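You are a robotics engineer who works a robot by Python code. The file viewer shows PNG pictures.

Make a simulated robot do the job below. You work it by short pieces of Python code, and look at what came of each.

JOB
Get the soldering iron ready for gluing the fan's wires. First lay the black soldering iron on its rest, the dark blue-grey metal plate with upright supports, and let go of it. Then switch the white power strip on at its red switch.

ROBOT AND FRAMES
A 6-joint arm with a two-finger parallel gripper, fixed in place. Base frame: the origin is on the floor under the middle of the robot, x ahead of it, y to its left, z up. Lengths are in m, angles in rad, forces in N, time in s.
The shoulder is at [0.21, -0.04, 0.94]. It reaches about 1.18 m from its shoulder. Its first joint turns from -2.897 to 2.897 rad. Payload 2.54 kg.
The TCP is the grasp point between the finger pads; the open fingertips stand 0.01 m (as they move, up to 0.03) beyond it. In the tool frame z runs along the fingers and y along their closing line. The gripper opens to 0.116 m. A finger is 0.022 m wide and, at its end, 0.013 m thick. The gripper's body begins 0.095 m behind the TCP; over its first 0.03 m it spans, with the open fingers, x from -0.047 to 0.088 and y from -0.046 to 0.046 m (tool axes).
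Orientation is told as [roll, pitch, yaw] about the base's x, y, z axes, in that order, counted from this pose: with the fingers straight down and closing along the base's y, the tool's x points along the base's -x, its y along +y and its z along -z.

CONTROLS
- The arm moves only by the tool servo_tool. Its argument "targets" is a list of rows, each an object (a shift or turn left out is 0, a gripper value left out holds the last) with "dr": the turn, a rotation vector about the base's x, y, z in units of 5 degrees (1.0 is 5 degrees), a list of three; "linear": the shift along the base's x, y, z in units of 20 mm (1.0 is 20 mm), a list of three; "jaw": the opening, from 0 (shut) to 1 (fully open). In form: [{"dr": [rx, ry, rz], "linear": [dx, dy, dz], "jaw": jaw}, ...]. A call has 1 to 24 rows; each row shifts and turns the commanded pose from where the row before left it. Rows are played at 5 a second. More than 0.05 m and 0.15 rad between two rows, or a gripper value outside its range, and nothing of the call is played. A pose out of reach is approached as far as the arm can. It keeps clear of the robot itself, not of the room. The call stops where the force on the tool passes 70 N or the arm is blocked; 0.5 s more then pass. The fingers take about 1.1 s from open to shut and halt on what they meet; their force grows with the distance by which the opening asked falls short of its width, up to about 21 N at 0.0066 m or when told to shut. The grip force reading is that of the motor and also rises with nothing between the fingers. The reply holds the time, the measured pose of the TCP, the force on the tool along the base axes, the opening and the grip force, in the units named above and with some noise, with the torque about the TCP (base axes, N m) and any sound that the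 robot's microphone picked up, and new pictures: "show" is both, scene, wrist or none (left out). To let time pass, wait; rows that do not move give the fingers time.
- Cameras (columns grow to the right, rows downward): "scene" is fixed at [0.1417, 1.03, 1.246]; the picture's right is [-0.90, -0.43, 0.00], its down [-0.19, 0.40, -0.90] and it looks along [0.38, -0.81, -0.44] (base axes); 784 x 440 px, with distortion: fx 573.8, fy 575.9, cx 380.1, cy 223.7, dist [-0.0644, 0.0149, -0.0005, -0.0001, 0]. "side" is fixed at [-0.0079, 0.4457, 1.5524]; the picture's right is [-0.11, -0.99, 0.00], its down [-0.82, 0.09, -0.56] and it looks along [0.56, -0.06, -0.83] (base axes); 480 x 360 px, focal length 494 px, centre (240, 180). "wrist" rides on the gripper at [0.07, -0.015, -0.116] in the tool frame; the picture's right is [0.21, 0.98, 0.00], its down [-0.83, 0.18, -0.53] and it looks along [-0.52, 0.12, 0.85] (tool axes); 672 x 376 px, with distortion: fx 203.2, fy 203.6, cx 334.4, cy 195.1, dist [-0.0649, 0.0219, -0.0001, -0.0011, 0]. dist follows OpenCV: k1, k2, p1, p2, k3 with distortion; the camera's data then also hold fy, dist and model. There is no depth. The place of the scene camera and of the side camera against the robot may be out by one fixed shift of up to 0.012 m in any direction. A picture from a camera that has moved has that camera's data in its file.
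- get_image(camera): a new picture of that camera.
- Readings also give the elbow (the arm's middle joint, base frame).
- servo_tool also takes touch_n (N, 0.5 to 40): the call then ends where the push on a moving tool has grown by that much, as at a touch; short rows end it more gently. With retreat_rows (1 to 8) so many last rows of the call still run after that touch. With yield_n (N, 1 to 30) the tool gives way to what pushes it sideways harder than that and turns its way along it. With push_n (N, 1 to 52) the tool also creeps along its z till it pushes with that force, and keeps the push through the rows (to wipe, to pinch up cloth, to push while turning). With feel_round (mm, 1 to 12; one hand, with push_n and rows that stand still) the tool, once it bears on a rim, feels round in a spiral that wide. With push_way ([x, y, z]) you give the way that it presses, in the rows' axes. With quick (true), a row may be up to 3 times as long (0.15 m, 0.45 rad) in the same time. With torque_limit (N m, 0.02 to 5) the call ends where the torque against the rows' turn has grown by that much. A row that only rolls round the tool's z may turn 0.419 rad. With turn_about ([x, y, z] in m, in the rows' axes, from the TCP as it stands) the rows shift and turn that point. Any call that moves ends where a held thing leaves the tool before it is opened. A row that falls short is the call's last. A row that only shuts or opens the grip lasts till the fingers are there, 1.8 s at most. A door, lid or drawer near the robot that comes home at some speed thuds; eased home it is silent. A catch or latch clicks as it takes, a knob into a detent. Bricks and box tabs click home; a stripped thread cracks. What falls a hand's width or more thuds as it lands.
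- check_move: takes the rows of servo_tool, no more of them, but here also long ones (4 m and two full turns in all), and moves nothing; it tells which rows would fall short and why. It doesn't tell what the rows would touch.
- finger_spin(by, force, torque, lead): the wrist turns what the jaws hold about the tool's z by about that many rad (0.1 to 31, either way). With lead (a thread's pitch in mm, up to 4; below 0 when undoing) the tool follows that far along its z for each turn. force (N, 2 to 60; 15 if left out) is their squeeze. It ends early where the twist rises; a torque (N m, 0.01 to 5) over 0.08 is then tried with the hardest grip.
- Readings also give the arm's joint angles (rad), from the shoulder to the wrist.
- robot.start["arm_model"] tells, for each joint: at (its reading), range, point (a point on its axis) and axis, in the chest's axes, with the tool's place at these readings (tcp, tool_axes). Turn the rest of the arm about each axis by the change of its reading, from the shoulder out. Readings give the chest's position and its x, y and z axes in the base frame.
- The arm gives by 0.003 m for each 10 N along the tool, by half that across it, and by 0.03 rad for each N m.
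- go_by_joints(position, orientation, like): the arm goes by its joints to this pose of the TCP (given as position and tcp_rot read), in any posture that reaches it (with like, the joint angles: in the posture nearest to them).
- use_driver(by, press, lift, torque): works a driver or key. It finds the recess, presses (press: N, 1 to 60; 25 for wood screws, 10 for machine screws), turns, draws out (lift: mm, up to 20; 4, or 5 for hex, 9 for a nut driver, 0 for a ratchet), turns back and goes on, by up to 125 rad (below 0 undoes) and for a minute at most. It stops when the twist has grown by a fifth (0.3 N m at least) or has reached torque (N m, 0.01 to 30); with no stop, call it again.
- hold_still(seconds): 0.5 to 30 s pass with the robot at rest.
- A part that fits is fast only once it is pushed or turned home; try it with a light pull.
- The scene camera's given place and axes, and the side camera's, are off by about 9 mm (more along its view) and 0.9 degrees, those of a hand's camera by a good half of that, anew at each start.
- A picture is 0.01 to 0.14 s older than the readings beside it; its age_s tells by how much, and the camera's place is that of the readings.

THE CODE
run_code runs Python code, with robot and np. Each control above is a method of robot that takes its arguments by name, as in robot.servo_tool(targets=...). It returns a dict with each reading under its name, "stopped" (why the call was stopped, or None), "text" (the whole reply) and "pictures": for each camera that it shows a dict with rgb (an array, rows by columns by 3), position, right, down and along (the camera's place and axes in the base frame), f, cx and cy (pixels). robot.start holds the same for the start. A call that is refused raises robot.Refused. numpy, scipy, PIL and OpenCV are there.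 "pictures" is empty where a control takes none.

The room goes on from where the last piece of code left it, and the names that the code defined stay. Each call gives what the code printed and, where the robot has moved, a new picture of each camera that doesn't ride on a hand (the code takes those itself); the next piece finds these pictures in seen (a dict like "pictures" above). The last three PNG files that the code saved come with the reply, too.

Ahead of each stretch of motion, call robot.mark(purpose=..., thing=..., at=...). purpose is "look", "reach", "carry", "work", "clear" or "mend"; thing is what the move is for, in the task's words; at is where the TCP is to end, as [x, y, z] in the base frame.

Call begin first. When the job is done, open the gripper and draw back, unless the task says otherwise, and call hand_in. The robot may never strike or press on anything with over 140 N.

Request:
begin()

```text
The code runs in /workdir/runs/start0.
clock: 0.0
position: [0.5052, 0.134, 1.0729]
tcp_rot: [0.002, -0.001, 0.001]
ft_force: [-0.5, -0.4, 1.0]
wrist_torque: [0.02, 0.01, 0.0]
finger_gap: 0.1161
finger_force: 0.2
joint angles: [-0.531, -0.344, 0.0, 1.676, 0.002, 1.569, 0.531]
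elbow: [0.0804, -0.1158, 1.3601]
chest position: [0.2102, 0.0005, 0.9394]
chest axes: [[1.0, 0.0, -0.0005], [0.0, 1.0, 0.0], [0.0005, 0.0, 1.0]]
at 0 s; pictures: scene, side
```

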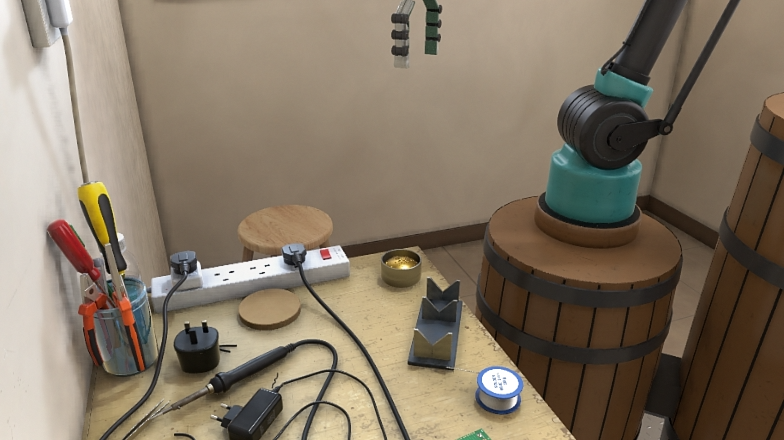

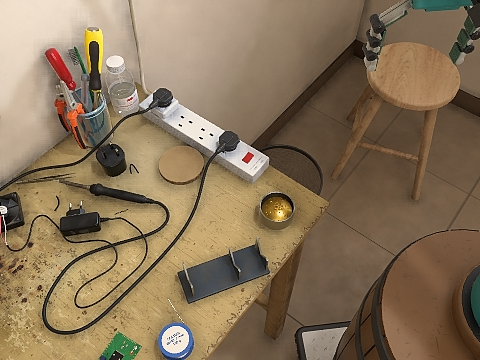

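```python
import cv2
from PIL import Image
print(robot.start.keys())
print(robot.start['text'])
print(robot.start['arm_model'])
P={}
for c in ['scene','side','wrist']:
    r=robot.get_image(camera=c)
    p=r['pictures'][c]; P[c]=p
    print(c,{k:v for k,v in p.items() if k!='rgb'})
    Image.fromarray(p['rgb']).resize((p['rgb'].shape[1]*2,p['rgb'].shape[0]*2),Image.LANCZOS).save(c+'0.png')
```

```text
dict_keys(['stopped', 'text', 'clock', 'position', 'tcp_rot', 'ft_force', 'wrist_torque', 'finger_gap', 'finger_force', 'joint angles', 'elbow', 'chest position', 'chest axes', 'pictures', 'arm_model'])
clock: 0.0
position: [0.5052, 0.134, 1.0729]
tcp_rot: [0.002, -0.001, 0.001]
ft_force: [-0.5, -0.4, 1.0]
wrist_torque: [0.02, 0.01, 0.0]
finger_gap: 0.1161
finger_force: 0.2
joint angles: [-0.531, -0.344, 0.0, 1.676, 0.002, 1.569, 0.531]
elbow: [0.0804, -0.1158, 1.3601]
chest position: [0.2102, 0.0005, 0.9394]
chest axes: [[1.0, 0.0, -0.0005], [0.0, 1.0, 0.0], [0.0005, 0.0, 1.0]]
{'at': [-0.5311, -0.3447, 0.0, 1.67569, 0.0014, 1.5694, 0.53058], 'range': [[-2.86234, 2.86234], [-0.90757, 1.46608], [0.0, 0.0], [0.48869, 2.9147], [-2.86234, 2.86234], [-2.00713, 2.00713], [-3.00197, 3.00197]], 'point': [[-0.0004, -0.04, -0.1592], [-0.0005, -0.04, 0.0008], [-0.0395, -0.0628, 0.1265], [-0.1304, -0.1161, 0.4198], [0.2082, 0.0827, 0.3786], [0.2944, 0.1334, 0.3786], [0.2945, 0.1335, 0.3136]], 'axis': [[0.0005, 0.0, -1.0], [0.0, 0.0, 0.0], [0.0, 0.0, 0.0], [0.0, 0.0, 0.0], [0.8623, 0.5064, 0.0004], [-0.5064, 0.8623, 0.0011], [0.001, 0.0019, -1.0]], 'slides': [False, False, False, False, False, False, False], 'tcp': [0.2946, 0.1338, 0.1336], 'tool_axes': [[-1.0, -0.0004, -0.001], [-0.0004, 1.0, 0.0019], [0.001, 0.0019, -1.0]]}
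scene {'position': array([0.1417, 1.03  , 1.246 ]), 'right': array([-0.9031, -0.4295,  0.    ]), 'down': array([-0.1909,  0.4014, -0.8958]), 'along': array([ 0.3847, -0.809 , -0.4445]), 'f': 573.8, 'cx': 380.1, 'cy': 223.7, 'fy': 575.9, 'dist': array([-0.0644,  0.0149, -0.0005, -0.0001,  0.    ]), 'model': 'radial', 'age_s': 0.121}
side {'position': array([-0.0079,  0.4457,  1.5524]), 'right': array([-0.1134, -0.9935,  0.    ]), 'down': array([-0.8211,  0.0937, -0.563 ]), 'along': array([ 0.5594, -0.0638, -0.8265]), 'f': 494.5, 'cx': 240.0, 'cy': 180.0, 'age_s': 0.103}
wrist {'position': array([0.435 , 0.1181, 1.1875]), 'right': array([-0.216 ,  0.9764,  0.0019]), 'down': array([0.8249, 0.1815, 0.5354]), 'along': array([ 0.5225,  0.1172, -0.8445]), 'f': 203.2, 'cx': 334.4, 'cy': 195.1, 'fy': 203.6, 'dist': array([-0.0649,  0.0219, -0.0001, -0.0011,  0.    ]), 'model': 'radial', 'age_s': 0.115}
at 0 s; pictures: scene0.png, side0.png, wrist0.png
```

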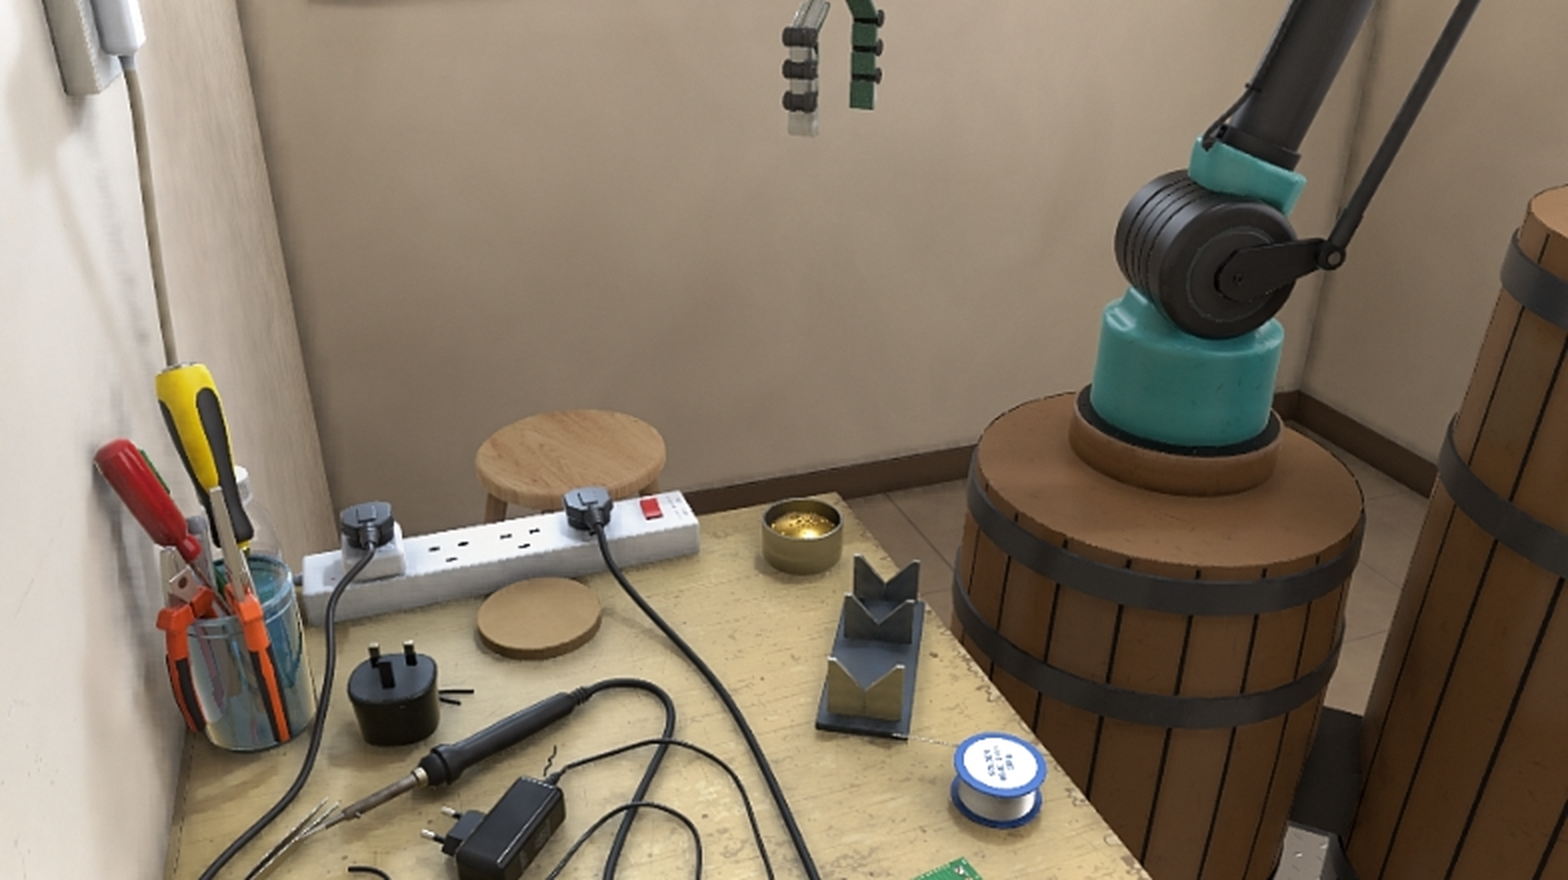

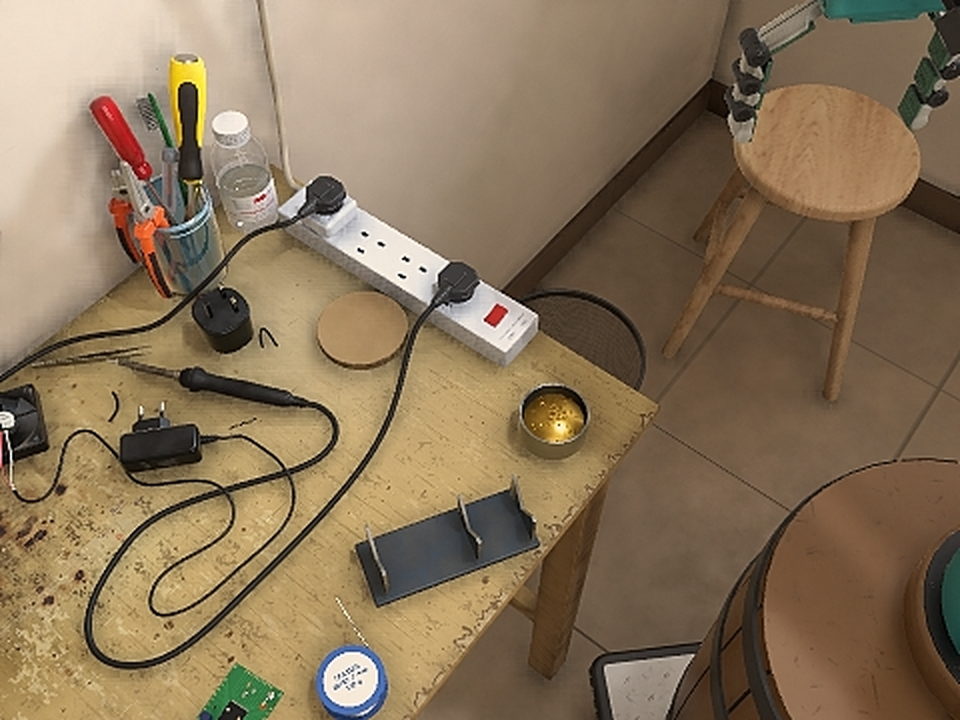

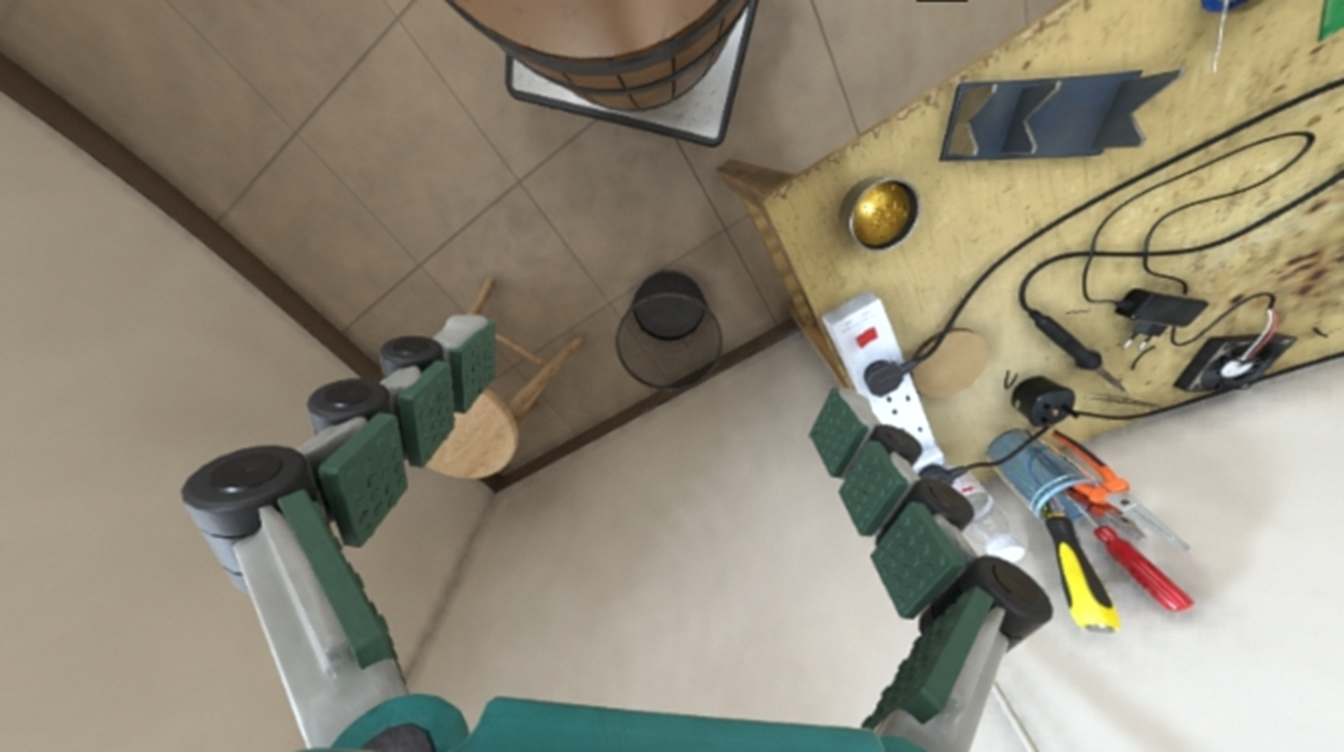

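```python
def crop(p,x0,y0,x1,y1,s,name,grid=10):
    im=p['rgb'] if isinstance(p,dict) else p
    a=cv2.resize(np.ascontiguousarray(im[y0:y1,x0:x1]),None,fx=s,fy=s,interpolation=cv2.INTER_CUBIC)
    a=np.ascontiguousarray(a)
    if grid:
        for x in range((x0//grid+1)*grid,x1,grid):
            X=int((x-x0+0.5)*s); cv2.line(a,(X,0),(X,8),(255,0,0),1); cv2.putText(a,str(x),(X-12,20),0,0.4,(255,0,0),1)
            for y in range((y0//grid+1)*grid,y1,grid):
                Y=int((y-y0+0.5)*s); cv2.circle(a,(X,Y),1,(255,0,255),-1)
        for y in range((y0//grid+1)*grid,y1,grid):
            Y=int((y-y0+0.5)*s); cv2.line(a,(0,Y),(8,Y),(255,0,0),1); cv2.putText(a,str(y),(10,Y+4),0,0.4,(255,0,0),1)
    Image.fromarray(a).save(name)
def avg(c,n=6):
    ims=[]
    for i in range(n):
        p=robot.get_image(camera=c)['pictures'][c]; ims.append(p['rgb'].astype(float))
    p=dict(p); p['rgb']=np.mean(ims,0).round().astype(np.uint8); return p
P={c:avg(c) for c in P}
crop(P['scene'],390,265,490,380,8,'a.png')
crop(P['side'],165,225,285,315,8,'b.png')
crop(P['wrist'],460,20,600,95,8,'c.png')
```

```text
at 0 s; pictures: a.png, b.png, c.png
```

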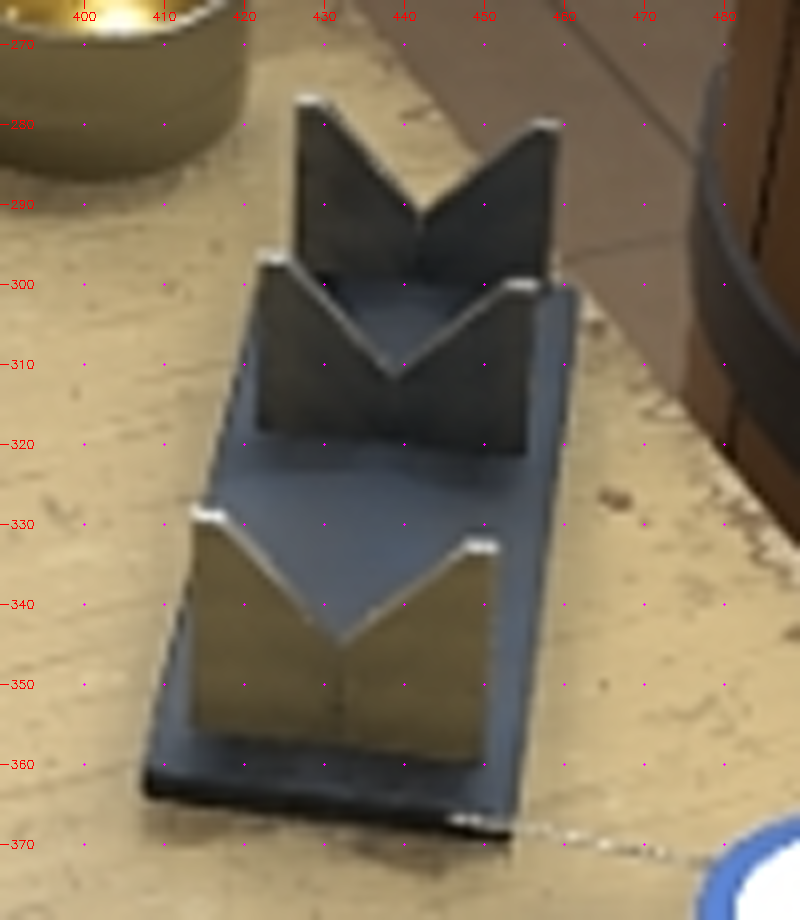

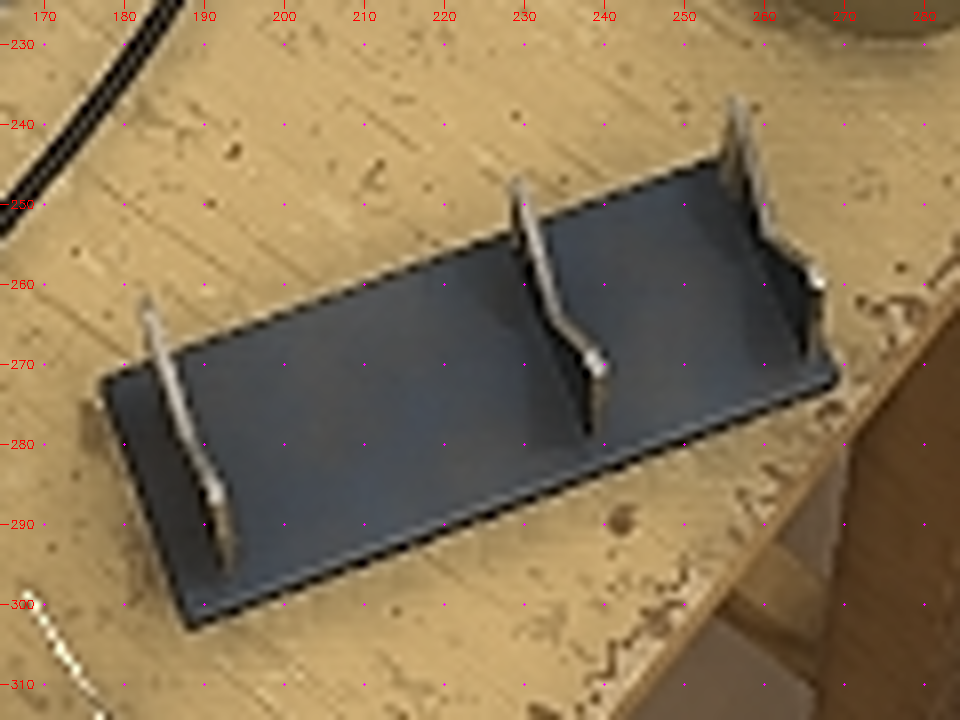

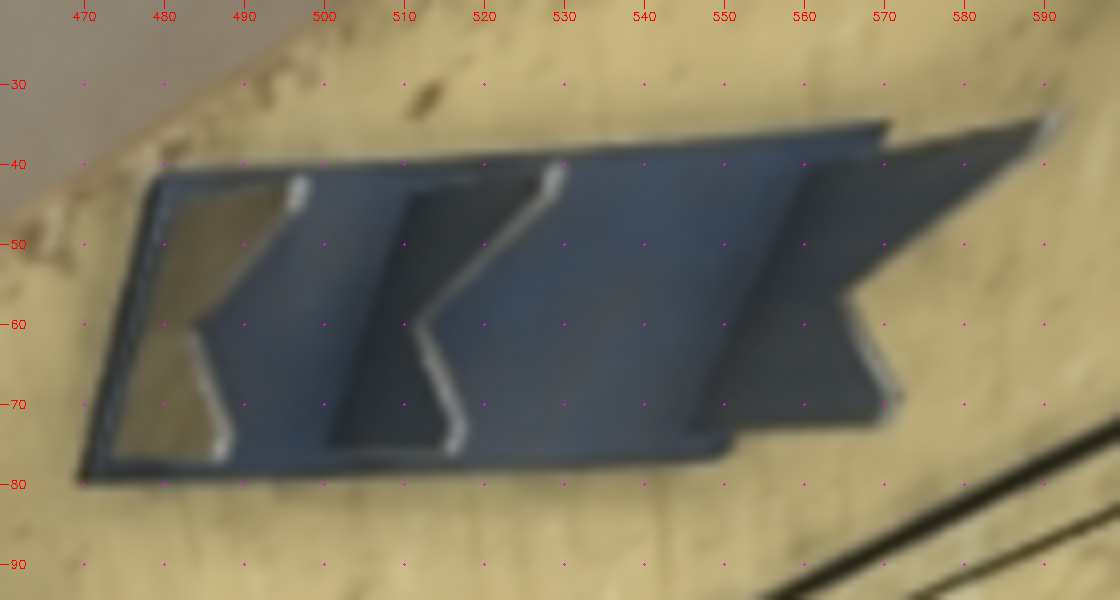

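```python
crop(P['scene'],140,310,350,440,6,'a.png')
crop(P['side'],40,135,185,250,8,'b.png')
crop(P['wrist'],490,120,620,225,8,'c.png')
```

```text
at 0 s; pictures: a.png, b.png, c.png
```

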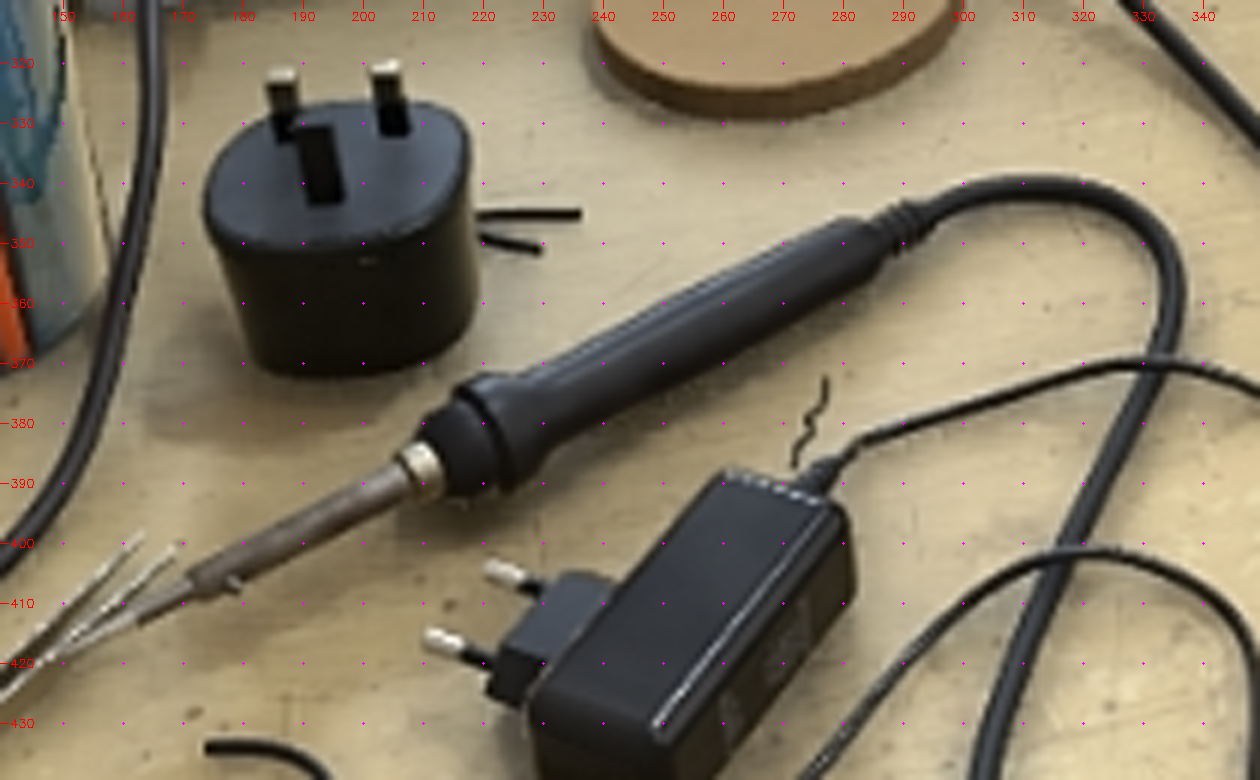

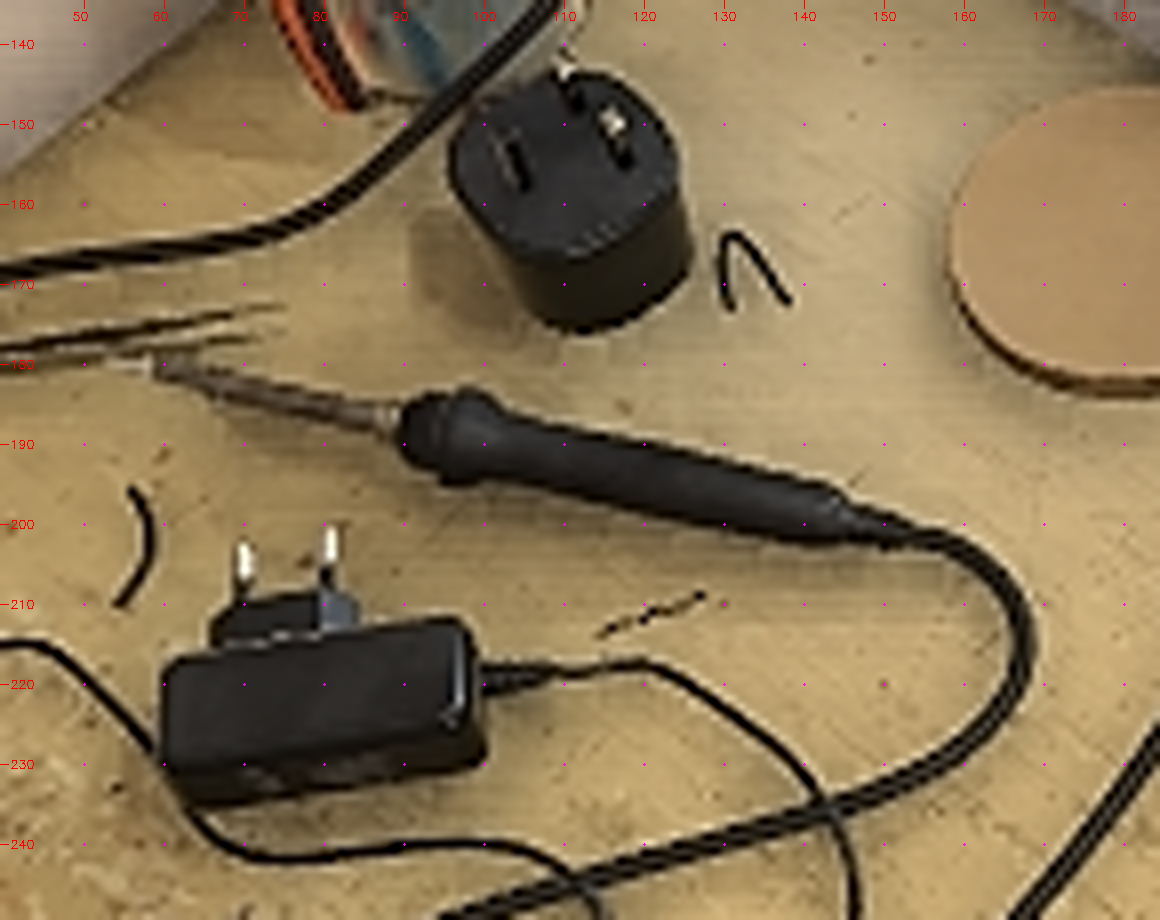

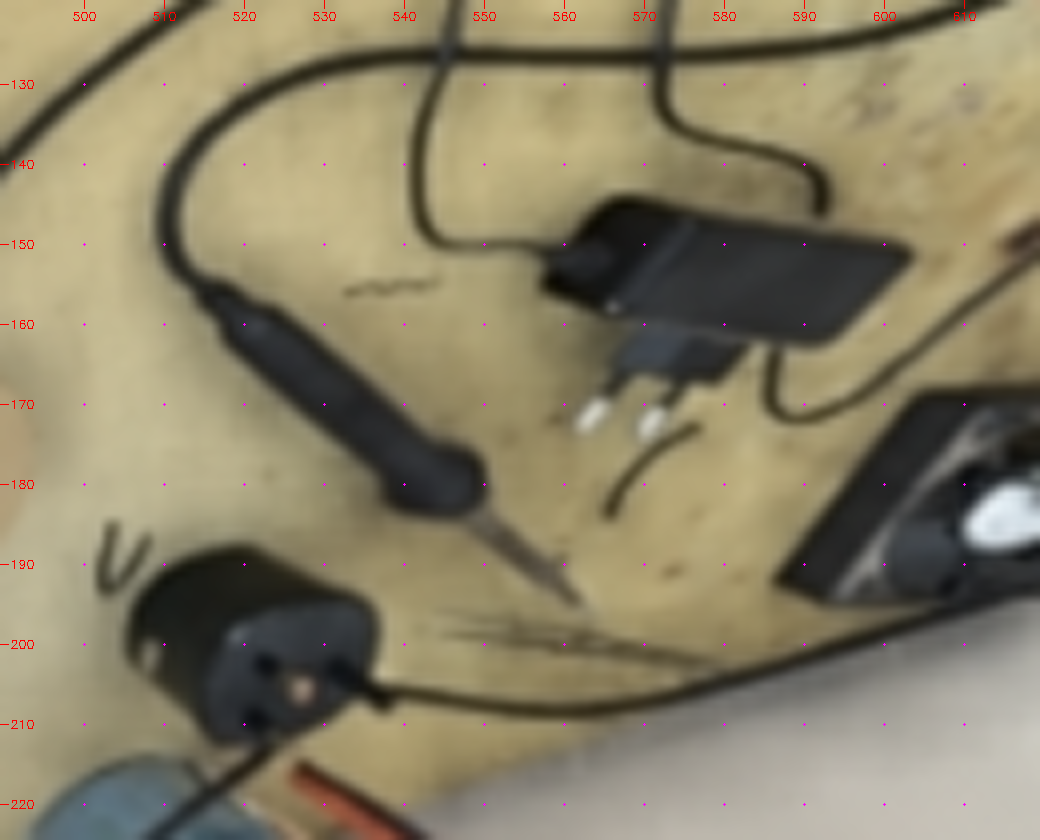

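```python
crop(P['scene'],205,230,365,300,8,'a2.png')
crop(P['side'],165,105,285,195,9,'b2.png')
crop(P['wrist'],400,135,500,230,9,'c2.png')
```

```text
at 0 s; pictures: a2.png, b2.png, c2.png
```

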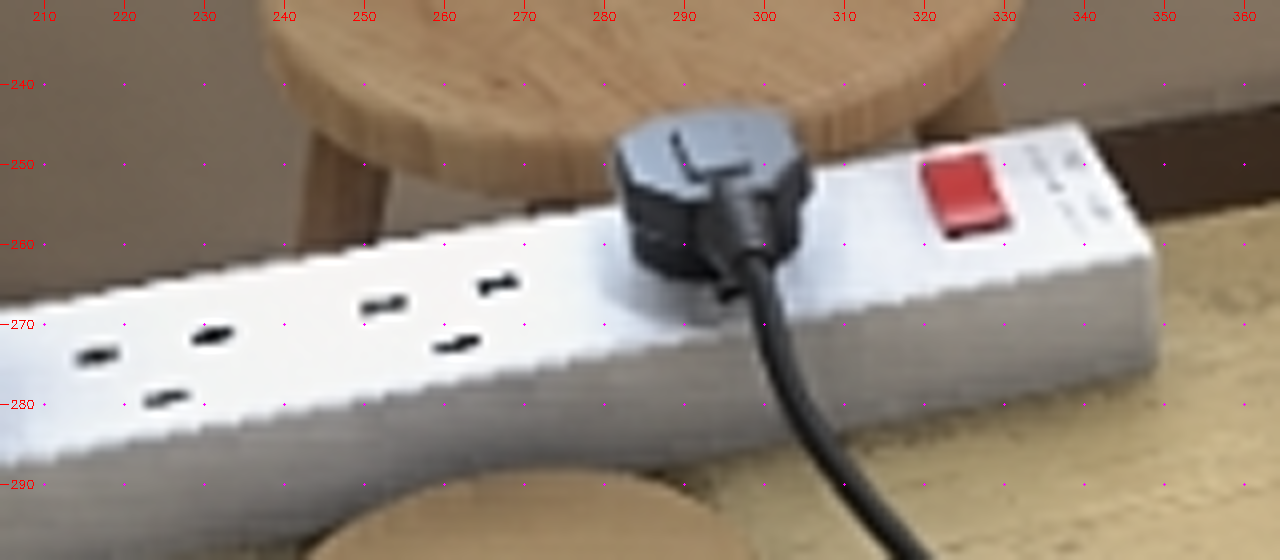

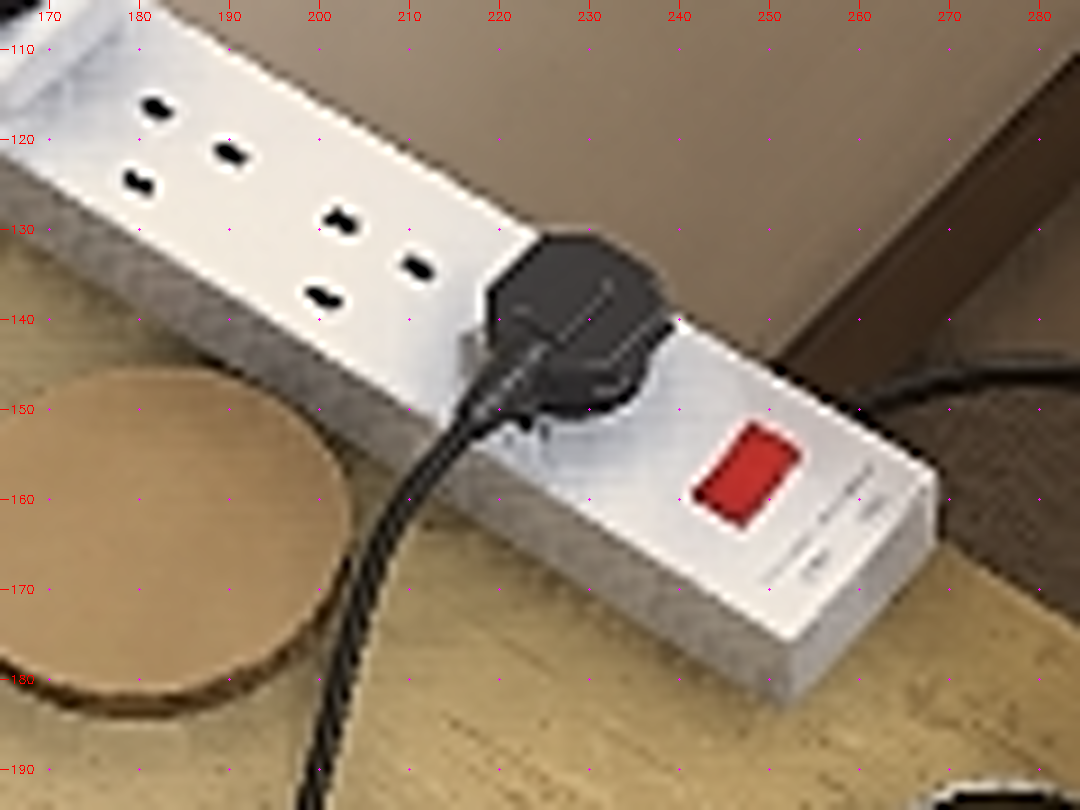

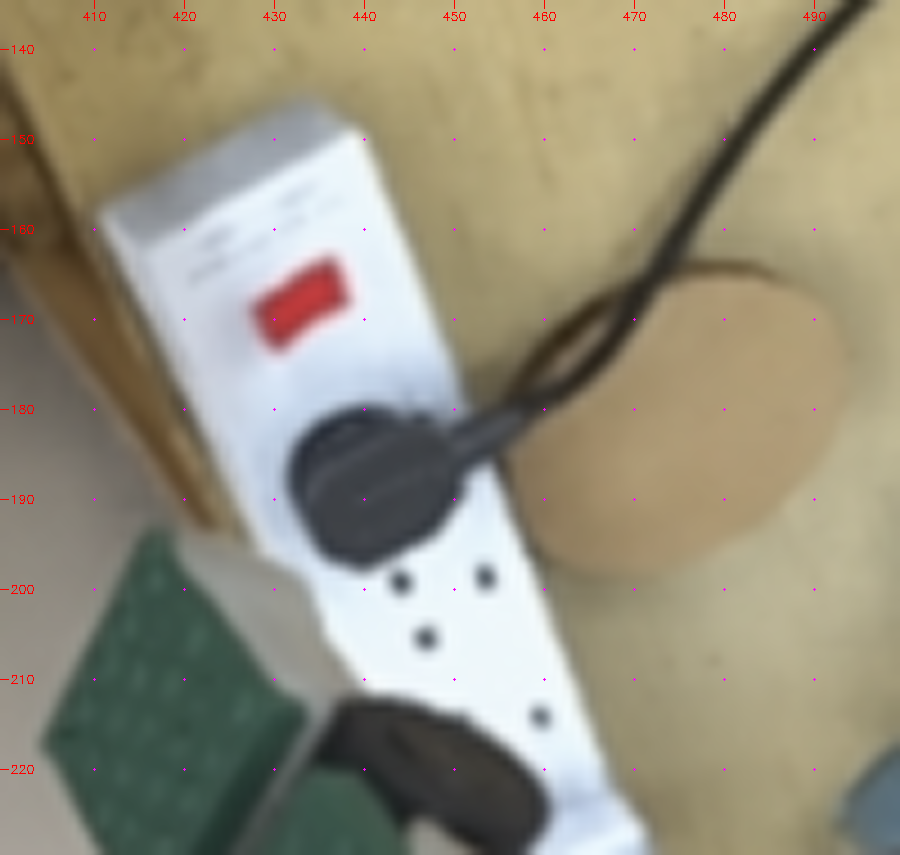

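```python
from scipy.spatial.transform import Rotation as Rot
from scipy.optimize import least_squares
R0=np.diag([-1.,1,-1])
def Rtool(rpy): return Rot.from_euler('xyz',rpy).as_matrix()@R0
def camR(p):
    M=np.array([p['right'],p['down'],p['along']]).T
    u,s,v=np.linalg.svd(M); return u@v
V={'scene':('scene',P['scene']),'side':('side',P['side']),'w0':('wrist',P['wrist'])}
CAL={'scene':np.zeros(6),'side':np.zeros(6),'wrist':np.zeros(6)}
DV={}
def pose(v,cal=None,dv=None):
    cal=cal or CAL; dv=DV if dv is None else dv
    k,p=V[v]; R=camR(p); c=cal[k]+dv.get(v,0)
    return p['position']+R@c[:3], R@Rot.from_rotvec(c[3:]).as_matrix()
def KD(p): return np.array([[p['f'],0,p['cx']],[0,p.get('fy',p['f']),p['cy']],[0,0,1]]), np.array(p.get('dist',np.zeros(5)),float)
def proj(v,X,cal=None,dv=None,tR=None):
    t,R=tR or pose(v,cal,dv); K,D=KD(V[v][1])
    Y=(np.atleast_2d(X)-t)@R
    return cv2.projectPoints(Y.reshape(-1,1,3),np.zeros(3),np.zeros(3),K,D)[0].reshape(-1,2)
def ray(v,uv):
    t,R=pose(v); K,D=KD(V[v][1])
    n=cv2.undistortPointsIter(np.array(uv,float).reshape(1,1,2),K,D,None,None,(3,50,1e-9)).ravel()
    d=R@np.array([n[0],n[1],1]); return t,d/np.linalg.norm(d)
def onz(v,uv,z):
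    t,d=ray(v,uv); return t+d*(z-t[2])/d[2]
def tri(o):
    A=np.zeros((3,3));b=np.zeros(3)
    for v,uv in o.items():
        t,d=ray(v,uv);M=np.eye(3)-np.outer(d,d);A+=M;b+=M@t
    return np.linalg.solve(A,b)
def O(a,b,c=None):
    d={'scene':a,'side':b,'w0':c}; return {k:v for k,v in d.items() if v is not None}
OB=dict(
Al=O((428.2,277),(256.5,237.5),(487.3,75.3)),Ar=O((457.7,280),(266.5,259.5),(496.7,43.5)),Av=O((442,291.5),(260.5,253.5),(483.7,61)),
Bl=O((423.8,296.7),(229.3,247.5),(516.5,74.3)),Br=O((454.7,300),(239,270),(528.8,42)),Bv=O((438.7,311.5),(233.7,263.8),(511.7,60)),
Cl=O((415.5,328.7),(182.7,263),(570.8,70.5)),Cr=O((449.7,332.7),(191.5,286.3),(590.8,35)),Cv=O((432,344.5),(188,279.5),(565,56.3)),
pl=O((407.5,361),(177,272),(550,76.5)),pr=O((453.8,366.5),(188,302),(570.5,35)),pf=O((461.7,300.5),(269.3,271.3),(479.5,41.5)),
h1=O((266.8,264.9),(211,134.3),(444,199.2)),h2=O((252.5,267.6),(202.4,129),(446.9,205.4)),h3=O((261.7,272.5),(200.4,137.5),(453.5,198.7)),
h4=O((231,271.3),(190.1,121.6)),h5=O((216.6,273.9),(181.9,116.5)),h6=O((225.3,279.2),(179.9,124.8),(459.6,214.2)),
sw=O((325,253.5),(247.6,157.2),(433,168.3)),sc1=O((348.5,261),(252.3,175.7),(439.5,149)),sc2=O((339,244.7),(268.5,157.3),(415.5,162.5)),
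p1=O((223.5,404.8),(80.8,202.5),(563.5,171.2)),p2=O((213.2,416),(70,204.3),(571,172.3)),
u1=O((186.5,322),(110,143)),u2=O((203.8,320.7),(116,149.5)),
wa=O((236,345.2),(138.2,172.3),(503.6,185)),wb=O((229.6,351),(131,173),(508,186.8)),
sa=O((277.2,372.5),(127.4,208.8),(532.5,156.2)),sb=O((271.8,387),(114.3,213.9),(544.3,154.9)),
rear=O((284.5,350.3),(144.5,198.8),(519.5,160)),ring=O((210,388),(88,187)),tip=O((147,420),(52.5,179.7)))
def bundle(verbose=True):
    global CAL,X,DV
    names=list(OB); X0=np.array([tri(OB[n]) for n in names]); ks=list(CAL)
    ws=[v for v in V if V[v][0]=='wrist' and any(v in OB[n] for n in names)]
    sig={'scene':np.r_[[.008]*3,[.011]*3],'side':np.r_[[.008]*3,[.011]*3],'wrist':np.r_[[.003]*3,[.006]*3]}
    nw=len(ws)
    def un(x): return {k:x[6*i:6*i+6] for i,k in enumerate(ks)},{v:x[18+6*i:24+6*i] for i,v in enumerate(ws)},x[18+6*nw:].reshape(-1,3)
    def res(x):
        cal,dv,Xs=un(x); r=[]
        for v in V:
            idx=[i for i,n in enumerate(names) if v in OB[n]]
            if idx: r.append(((proj(v,Xs[idx],cal,dv)-np.array([OB[names[i]][v] for i in idx]))/0.5).ravel())
        for k in ks: r.append(cal[k]/sig[k])
        for v in ws: r.append(dv[v]/np.r_[[.0004]*3,[.001]*3])
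        return np.concatenate(r)
    s=least_squares(res,np.r_[np.concatenate([CAL[k] for k in ks]),np.zeros(6*nw),X0.ravel()],loss='soft_l1',f_scale=2,x_scale=0.01)
    CAL,DV,Xs=un(s.x); X=dict(zip(names,Xs))
    if verbose:
        for k in ks: print(k,CAL[k].round(4))
        for n in names: print(n,X[n].round(4),{v:round(float(np.linalg.norm(proj(v,X[n])-OB[n][v])),1) for v in OB[n]})
np.set_printoptions(suppress=True,linewidth=160)
bundle()
```

```text
scene [ 0.0084 -0.0012 -0.0025 -0.0021 -0.0144  0.0082]
side [-0.0001 -0.0057 -0.0001  0.0056  0.0083  0.004 ]
wrist [ 0.0002  0.      0.0009  0.0033 -0.0035  0.0018]
Al [0.3853 0.3662 0.8102] {'scene': 0.1, 'side': 0.2, 'w0': 0.0}
Ar [0.344  0.3555 0.8095] {'scene': 0.1, 'side': 0.2, 'w0': 0.1}
Av [0.3651 0.3617 0.7885] {'scene': 0.3, 'side': 0.4, 'w0': 0.1}
Bl [0.3727 0.4141 0.809 ] {'scene': 0.2, 'side': 0.2, 'w0': 0.1}
Br [0.3315 0.4032 0.8084] {'scene': 0.2, 'side': 0.5, 'w0': 0.2}
Bv [0.3525 0.4089 0.7871] {'scene': 0.3, 'side': 0.2, 'w0': 0.2}
Cl [0.3514 0.4924 0.8148] {'scene': 0.4, 'side': 0.2, 'w0': 0.6}
Cr [0.3104 0.4812 0.814 ] {'scene': 0.6, 'side': 0.4, 'w0': 0.2}
Cv [0.3315 0.487  0.7931] {'scene': 0.1, 'side': 0.2, 'w0': 0.1}
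pl [0.3563 0.5058 0.7723] {'scene': 0.2, 'side': 0.2, 'w0': 0.1}
pr [0.3008 0.4906 0.7717] {'scene': 0.3, 'side': 0.1, 'w0': 0.2}
pf [0.3388 0.3489 0.7718] {'scene': 0.4, 'side': 0.3, 'w0': 0.2}
h1 [0.6301 0.4219 0.7995] {'scene': 0.1, 'side': 0.2, 'w0': 0.2}
h2 [0.6453 0.4379 0.7996] {'scene': 0.1, 'side': 0.2, 'w0': 0.2}
h3 [0.624  0.4435 0.7995] {'scene': 0.1, 'side': 0.2, 'w0': 0.1}
h4 [0.6678 0.4614 0.8001] {'scene': 0.1, 'side': 0.1}
h5 [0.6827 0.477  0.8005] {'scene': 0.1, 'side': 0.1}
h6 [0.6618 0.4822 0.7996] {'scene': 0.1, 'side': 0.0, 'w0': 0.1}
sw [0.5632 0.3579 0.8024] {'scene': 0.2, 'side': 0.2, 'w0': 0.1}
sc1 [0.5228 0.3545 0.797 ] {'scene': 0.2, 'side': 0.2, 'w0': 0.1}
sc2 [0.5607 0.3177 0.7989] {'scene': 0.2, 'side': 0.1, 'w0': 0.2}
p1 [0.5096 0.6742 0.7822] {'scene': 0.1, 'side': 0.4, 'w0': 0.3}
p2 [0.5082 0.6933 0.7826] {'scene': 0.1, 'side': 0.2, 'w0': 0.4}
u1 [0.6098 0.6145 0.8254] {'scene': 0.1, 'side': 0.2}
u2 [0.5922 0.6028 0.8254] {'scene': 0.0, 'side': 0.1}
wa [0.5755 0.5711 0.7703] {'scene': 0.1, 'side': 0.2, 'w0': 0.1}
wb [0.5757 0.5846 0.7703] {'scene': 0.2, 'side': 0.2, 'w0': 0.6}
sa [0.4955 0.591  0.769 ] {'scene': 0.2, 'side': 0.3, 'w0': 0.1}
sb [0.4867 0.6152 0.769 ] {'scene': 0.0, 'side': 0.0, 'w0': 0.0}
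rear [0.5074 0.5581 0.7764] {'scene': 0.7, 'side': 0.5, 'w0': 0.7}
ring [0.5401 0.6615 0.7847] {'scene': 0.4, 'side': 0.8}
tip [0.5702 0.7306 0.7823] {'scene': 0.4, 'side': 0.8}
at 0 s; pictures: none, as the robot has not moved
```

```python
crop(P['scene'],375,0,460,80,10,'a.png')
crop(P['side'],350,0,480,90,8,'b.png')
crop(P['wrist'],180,140,480,300,4,'c.png',grid=20)
p0=np.array(robot.start['position']);Rt=Rtool(robot.start['tcp_rot'])
for sy in (1,-1):
  for sx in (1,-1):
    for th in (0,0.013):
        q=p0+Rt@np.array([sx*.011,sy*(0.058+th),0.01])
        print(sy,sx,th,[proj(v,q)[0].round(1) for v in V])
```

```text
1 1 0 [array([408.2,  69.7]), array([372.6,  73.5]), array([417.6, 189.4])]
1 1 0.013 [array([404.9,  71.3]), array([363.7,  74.3]), array([433.9, 192.7])]
1 -1 0 [array([395.5,  68.6]), array([368.5,  62.9]), array([405.6, 213.5])]
1 -1 0.013 [array([392. ,  70.2]), array([359.7,  63.7]), array([420.9, 216.2])]
-1 1 0 [array([434.8,  57.2]), array([450.9,  67. ]), array([251.5, 156.6])]
-1 1 0.013 [array([437.4,  55.9]), array([459.5,  66.3]), array([231.4, 152.8])]
-1 -1 0 [array([423. ,  56.3]), array([445.4,  56.7]), array([251.5, 185.5])]
-1 -1 0.013 [array([425.8,  55. ]), array([453.9,  56. ]), array([232.9, 182.1])]
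at 0 s; pictures: a.png, b.png, c.png
```

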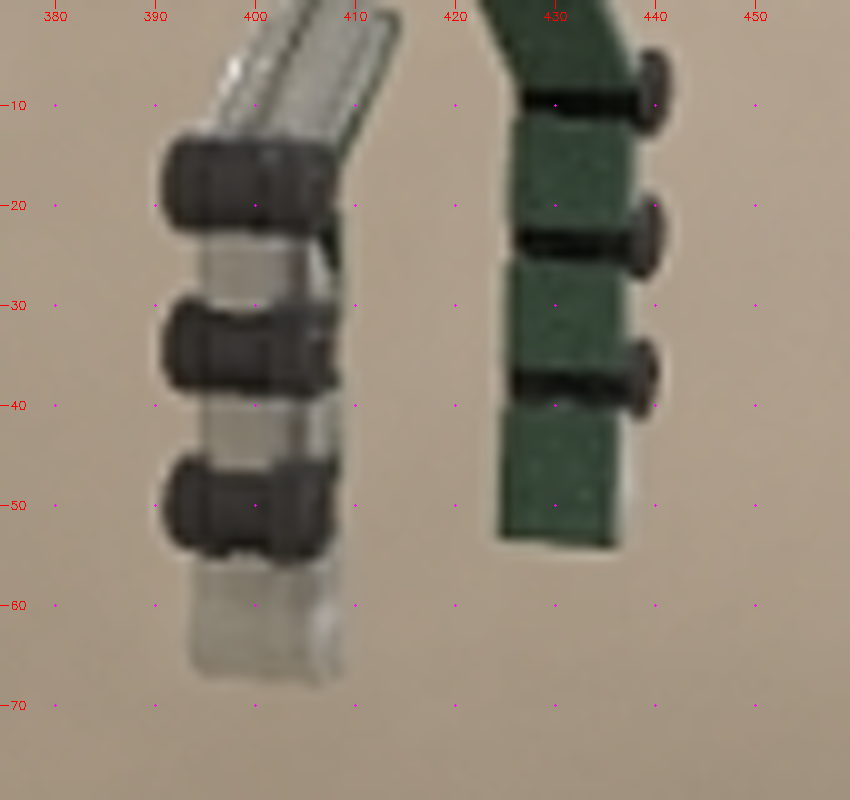

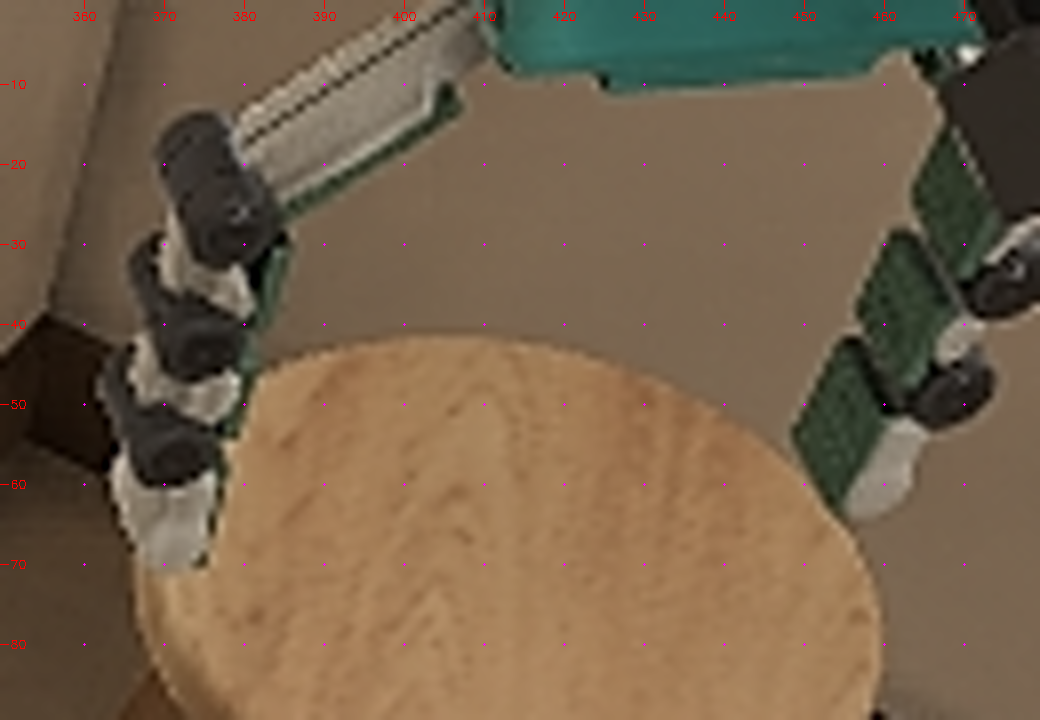

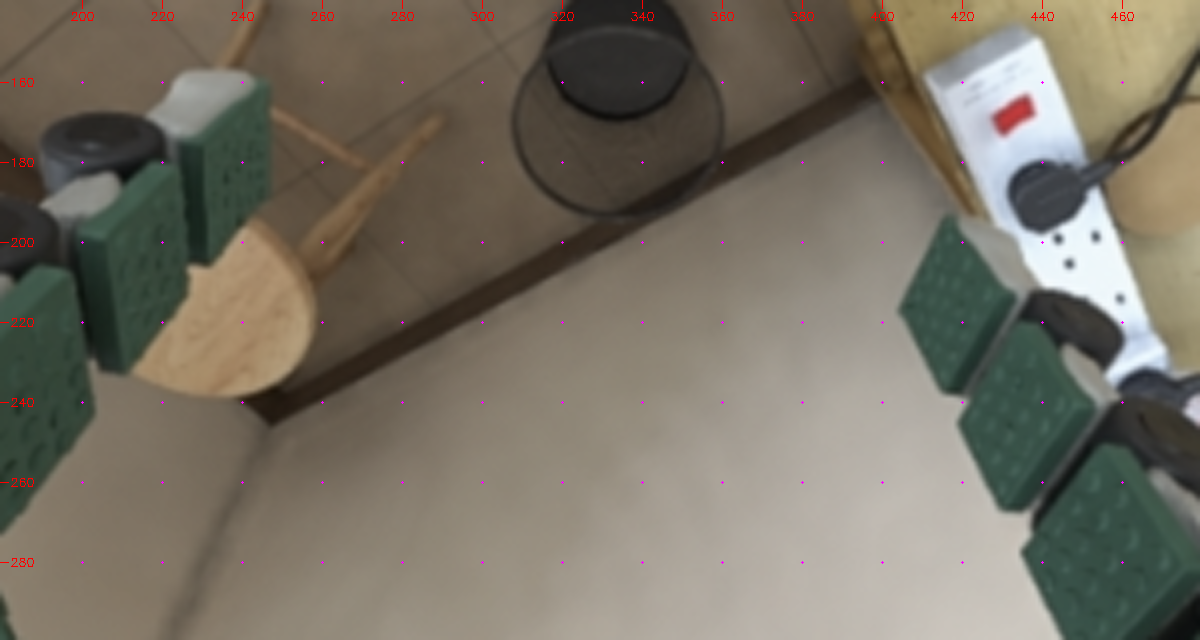

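```python
print('red',tri(O((57,228),(50,54))),'yel',tri(O((92,187),(94,31))))
print('wall',onz('side',(0,185),.768),onz('side',(65,137),.768))
print('adapter',tri(O((260.5,388),(97,212))),tri(O((279,393.5),(98.5,224))))
S=dict(robot.start); JAW=1.0
def rows_path(pts,Rs,n,jaw=None,jaw_span=(0,1),ease=True):
    # smooth curve (Bezier control points) with slerp; n rows
    from scipy.special import comb
    pts=np.array(pts,float);m=len(pts)-1
    t=np.linspace(0,1,n+1); s=(t-np.sin(2*np.pi*t)/(2*np.pi)*0.75) if ease else t
    uu=np.linspace(0,1,400); B=sum(comb(m,i)*np.outer((1-uu)**(m-i)*uu**i,pts[i]) for i in range(m+1))
    L=np.r_[0,np.cumsum(np.linalg.norm(np.diff(B,axis=0),axis=1))]+uu*1e-9; L/=L[-1]
    Q=np.array([np.interp(s,L,B[:,k]) for k in range(3)]).T
    rv=Rot.from_matrix(Rs[1]@Rs[0].T).as_rotvec()
    rows=[]
    for i in range(n):
        r={'linear':((Q[i+1]-Q[i])/0.02).tolist(),'dr':(rv*(s[i+1]-s[i])/np.radians(5)).tolist()}
        if jaw is not None:
            f=np.clip((t[i+1]-jaw_span[0])/(jaw_span[1]-jaw_span[0]),0,1); r['jaw']=float(JAW+(jaw-JAW)*f)
        rows.append(r)
    return rows
def plan(p,rpy,n,via=(),**k):
    return rows_path([S['position'],*via,p],[Rtool(S['tcp_rot']),Rtool(rpy)],n,**k)
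def play(rows,**k):
    global S,JAW
    S=robot.servo_tool(targets=rows,**k)
    for r in rows:
        if 'jaw' in r: JAW=r['jaw']
    print(S['text']); return S
rows=plan([0.520,0.594,0.875],[0,0,np.radians(71)],20,via=[[0.52,0.55,1.03]],jaw=0.42,jaw_span=(0.2,0.7))
print(robot.check_move(targets=rows)['text'])
print(max(np.linalg.norm(r['linear'])*.02 for r in rows),max(np.linalg.norm(r['dr'])*.087 for r in rows))
```

```text
red [0.69828496 0.68889009 0.97229689] yel [0.73188312 0.611411   0.9861138 ]
wall [0.5782145  0.83394152 0.768     ] [0.68438739 0.71974162 0.768     ]
adapter [0.48093816 0.64128219 0.79109301] [0.45723275 0.63816037 0.78936592]
every row is in reach
0.04562701460835667 0.10725263939703414
at 0 s; pictures: scene, side
```

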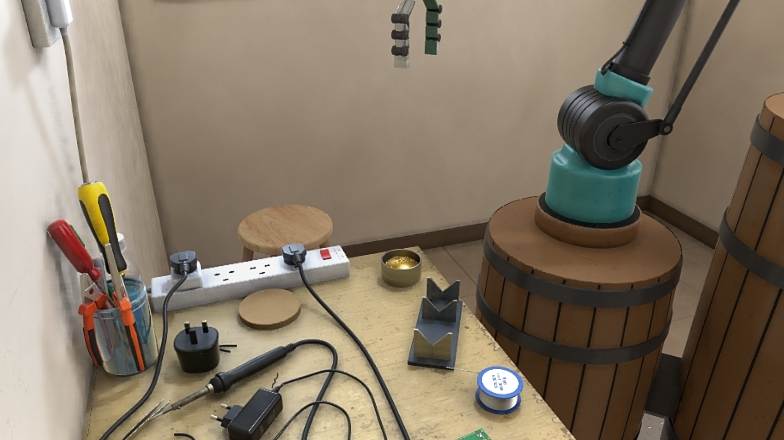

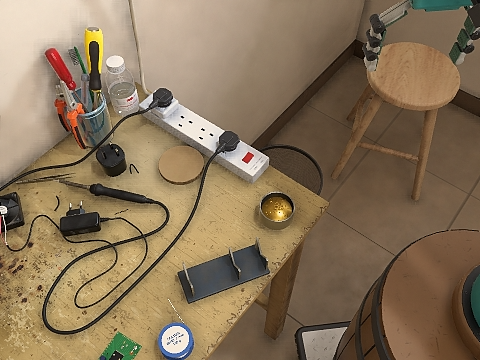

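```python
robot.mark(purpose='reach',thing='black soldering iron',at=[0.520,0.594,0.80])
rows=plan([0.520,0.594,0.86],[0,0,np.radians(71)],21,via=[[0.52,0.56,1.03]],jaw=0.42,jaw_span=(0.2,0.7))
play(rows)
def snap(tag,n=4):
    for c in ['scene','side','wrist']:
        V[{'scene':'sc','side':'sd','wrist':'w'}[c]+tag]=(c,avg(c,n))
snap('1')
S1=dict(S)
crop(V['w1'][1],0,0,672,376,2,'a.png',grid=50)
crop(V['sc1'][1],170,200,340,420,5,'b.png')
crop(V['sd1'][1],40,100,190,240,7,'c.png')
```

```text
clock: 5.4
position: [0.5205, 0.5931, 0.8596]
tcp_rot: [0.004, -0.001, 1.237]
ft_force: [0.0, -0.6, 0.1]
wrist_torque: [0.0, -0.04, 0.02]
finger_gap: 0.0483
finger_force: 0.0
joint angles: [-1.114, 0.625, 0.0, 2.086, 0.002, 1.571, -0.122]
elbow: [0.3252, 0.1958, 1.3037]
joints allow a turn about the tool's z of: [3.142, -2.793]
chest position: [0.2107, 0.0026, 0.9393]
chest axes: [[1.0, 0.0, -0.0007], [0.0, 1.0, -0.0016], [0.0007, 0.0016, 1.0]]
at 5 s; pictures: scene, side, a.png, b.png, c.png
```

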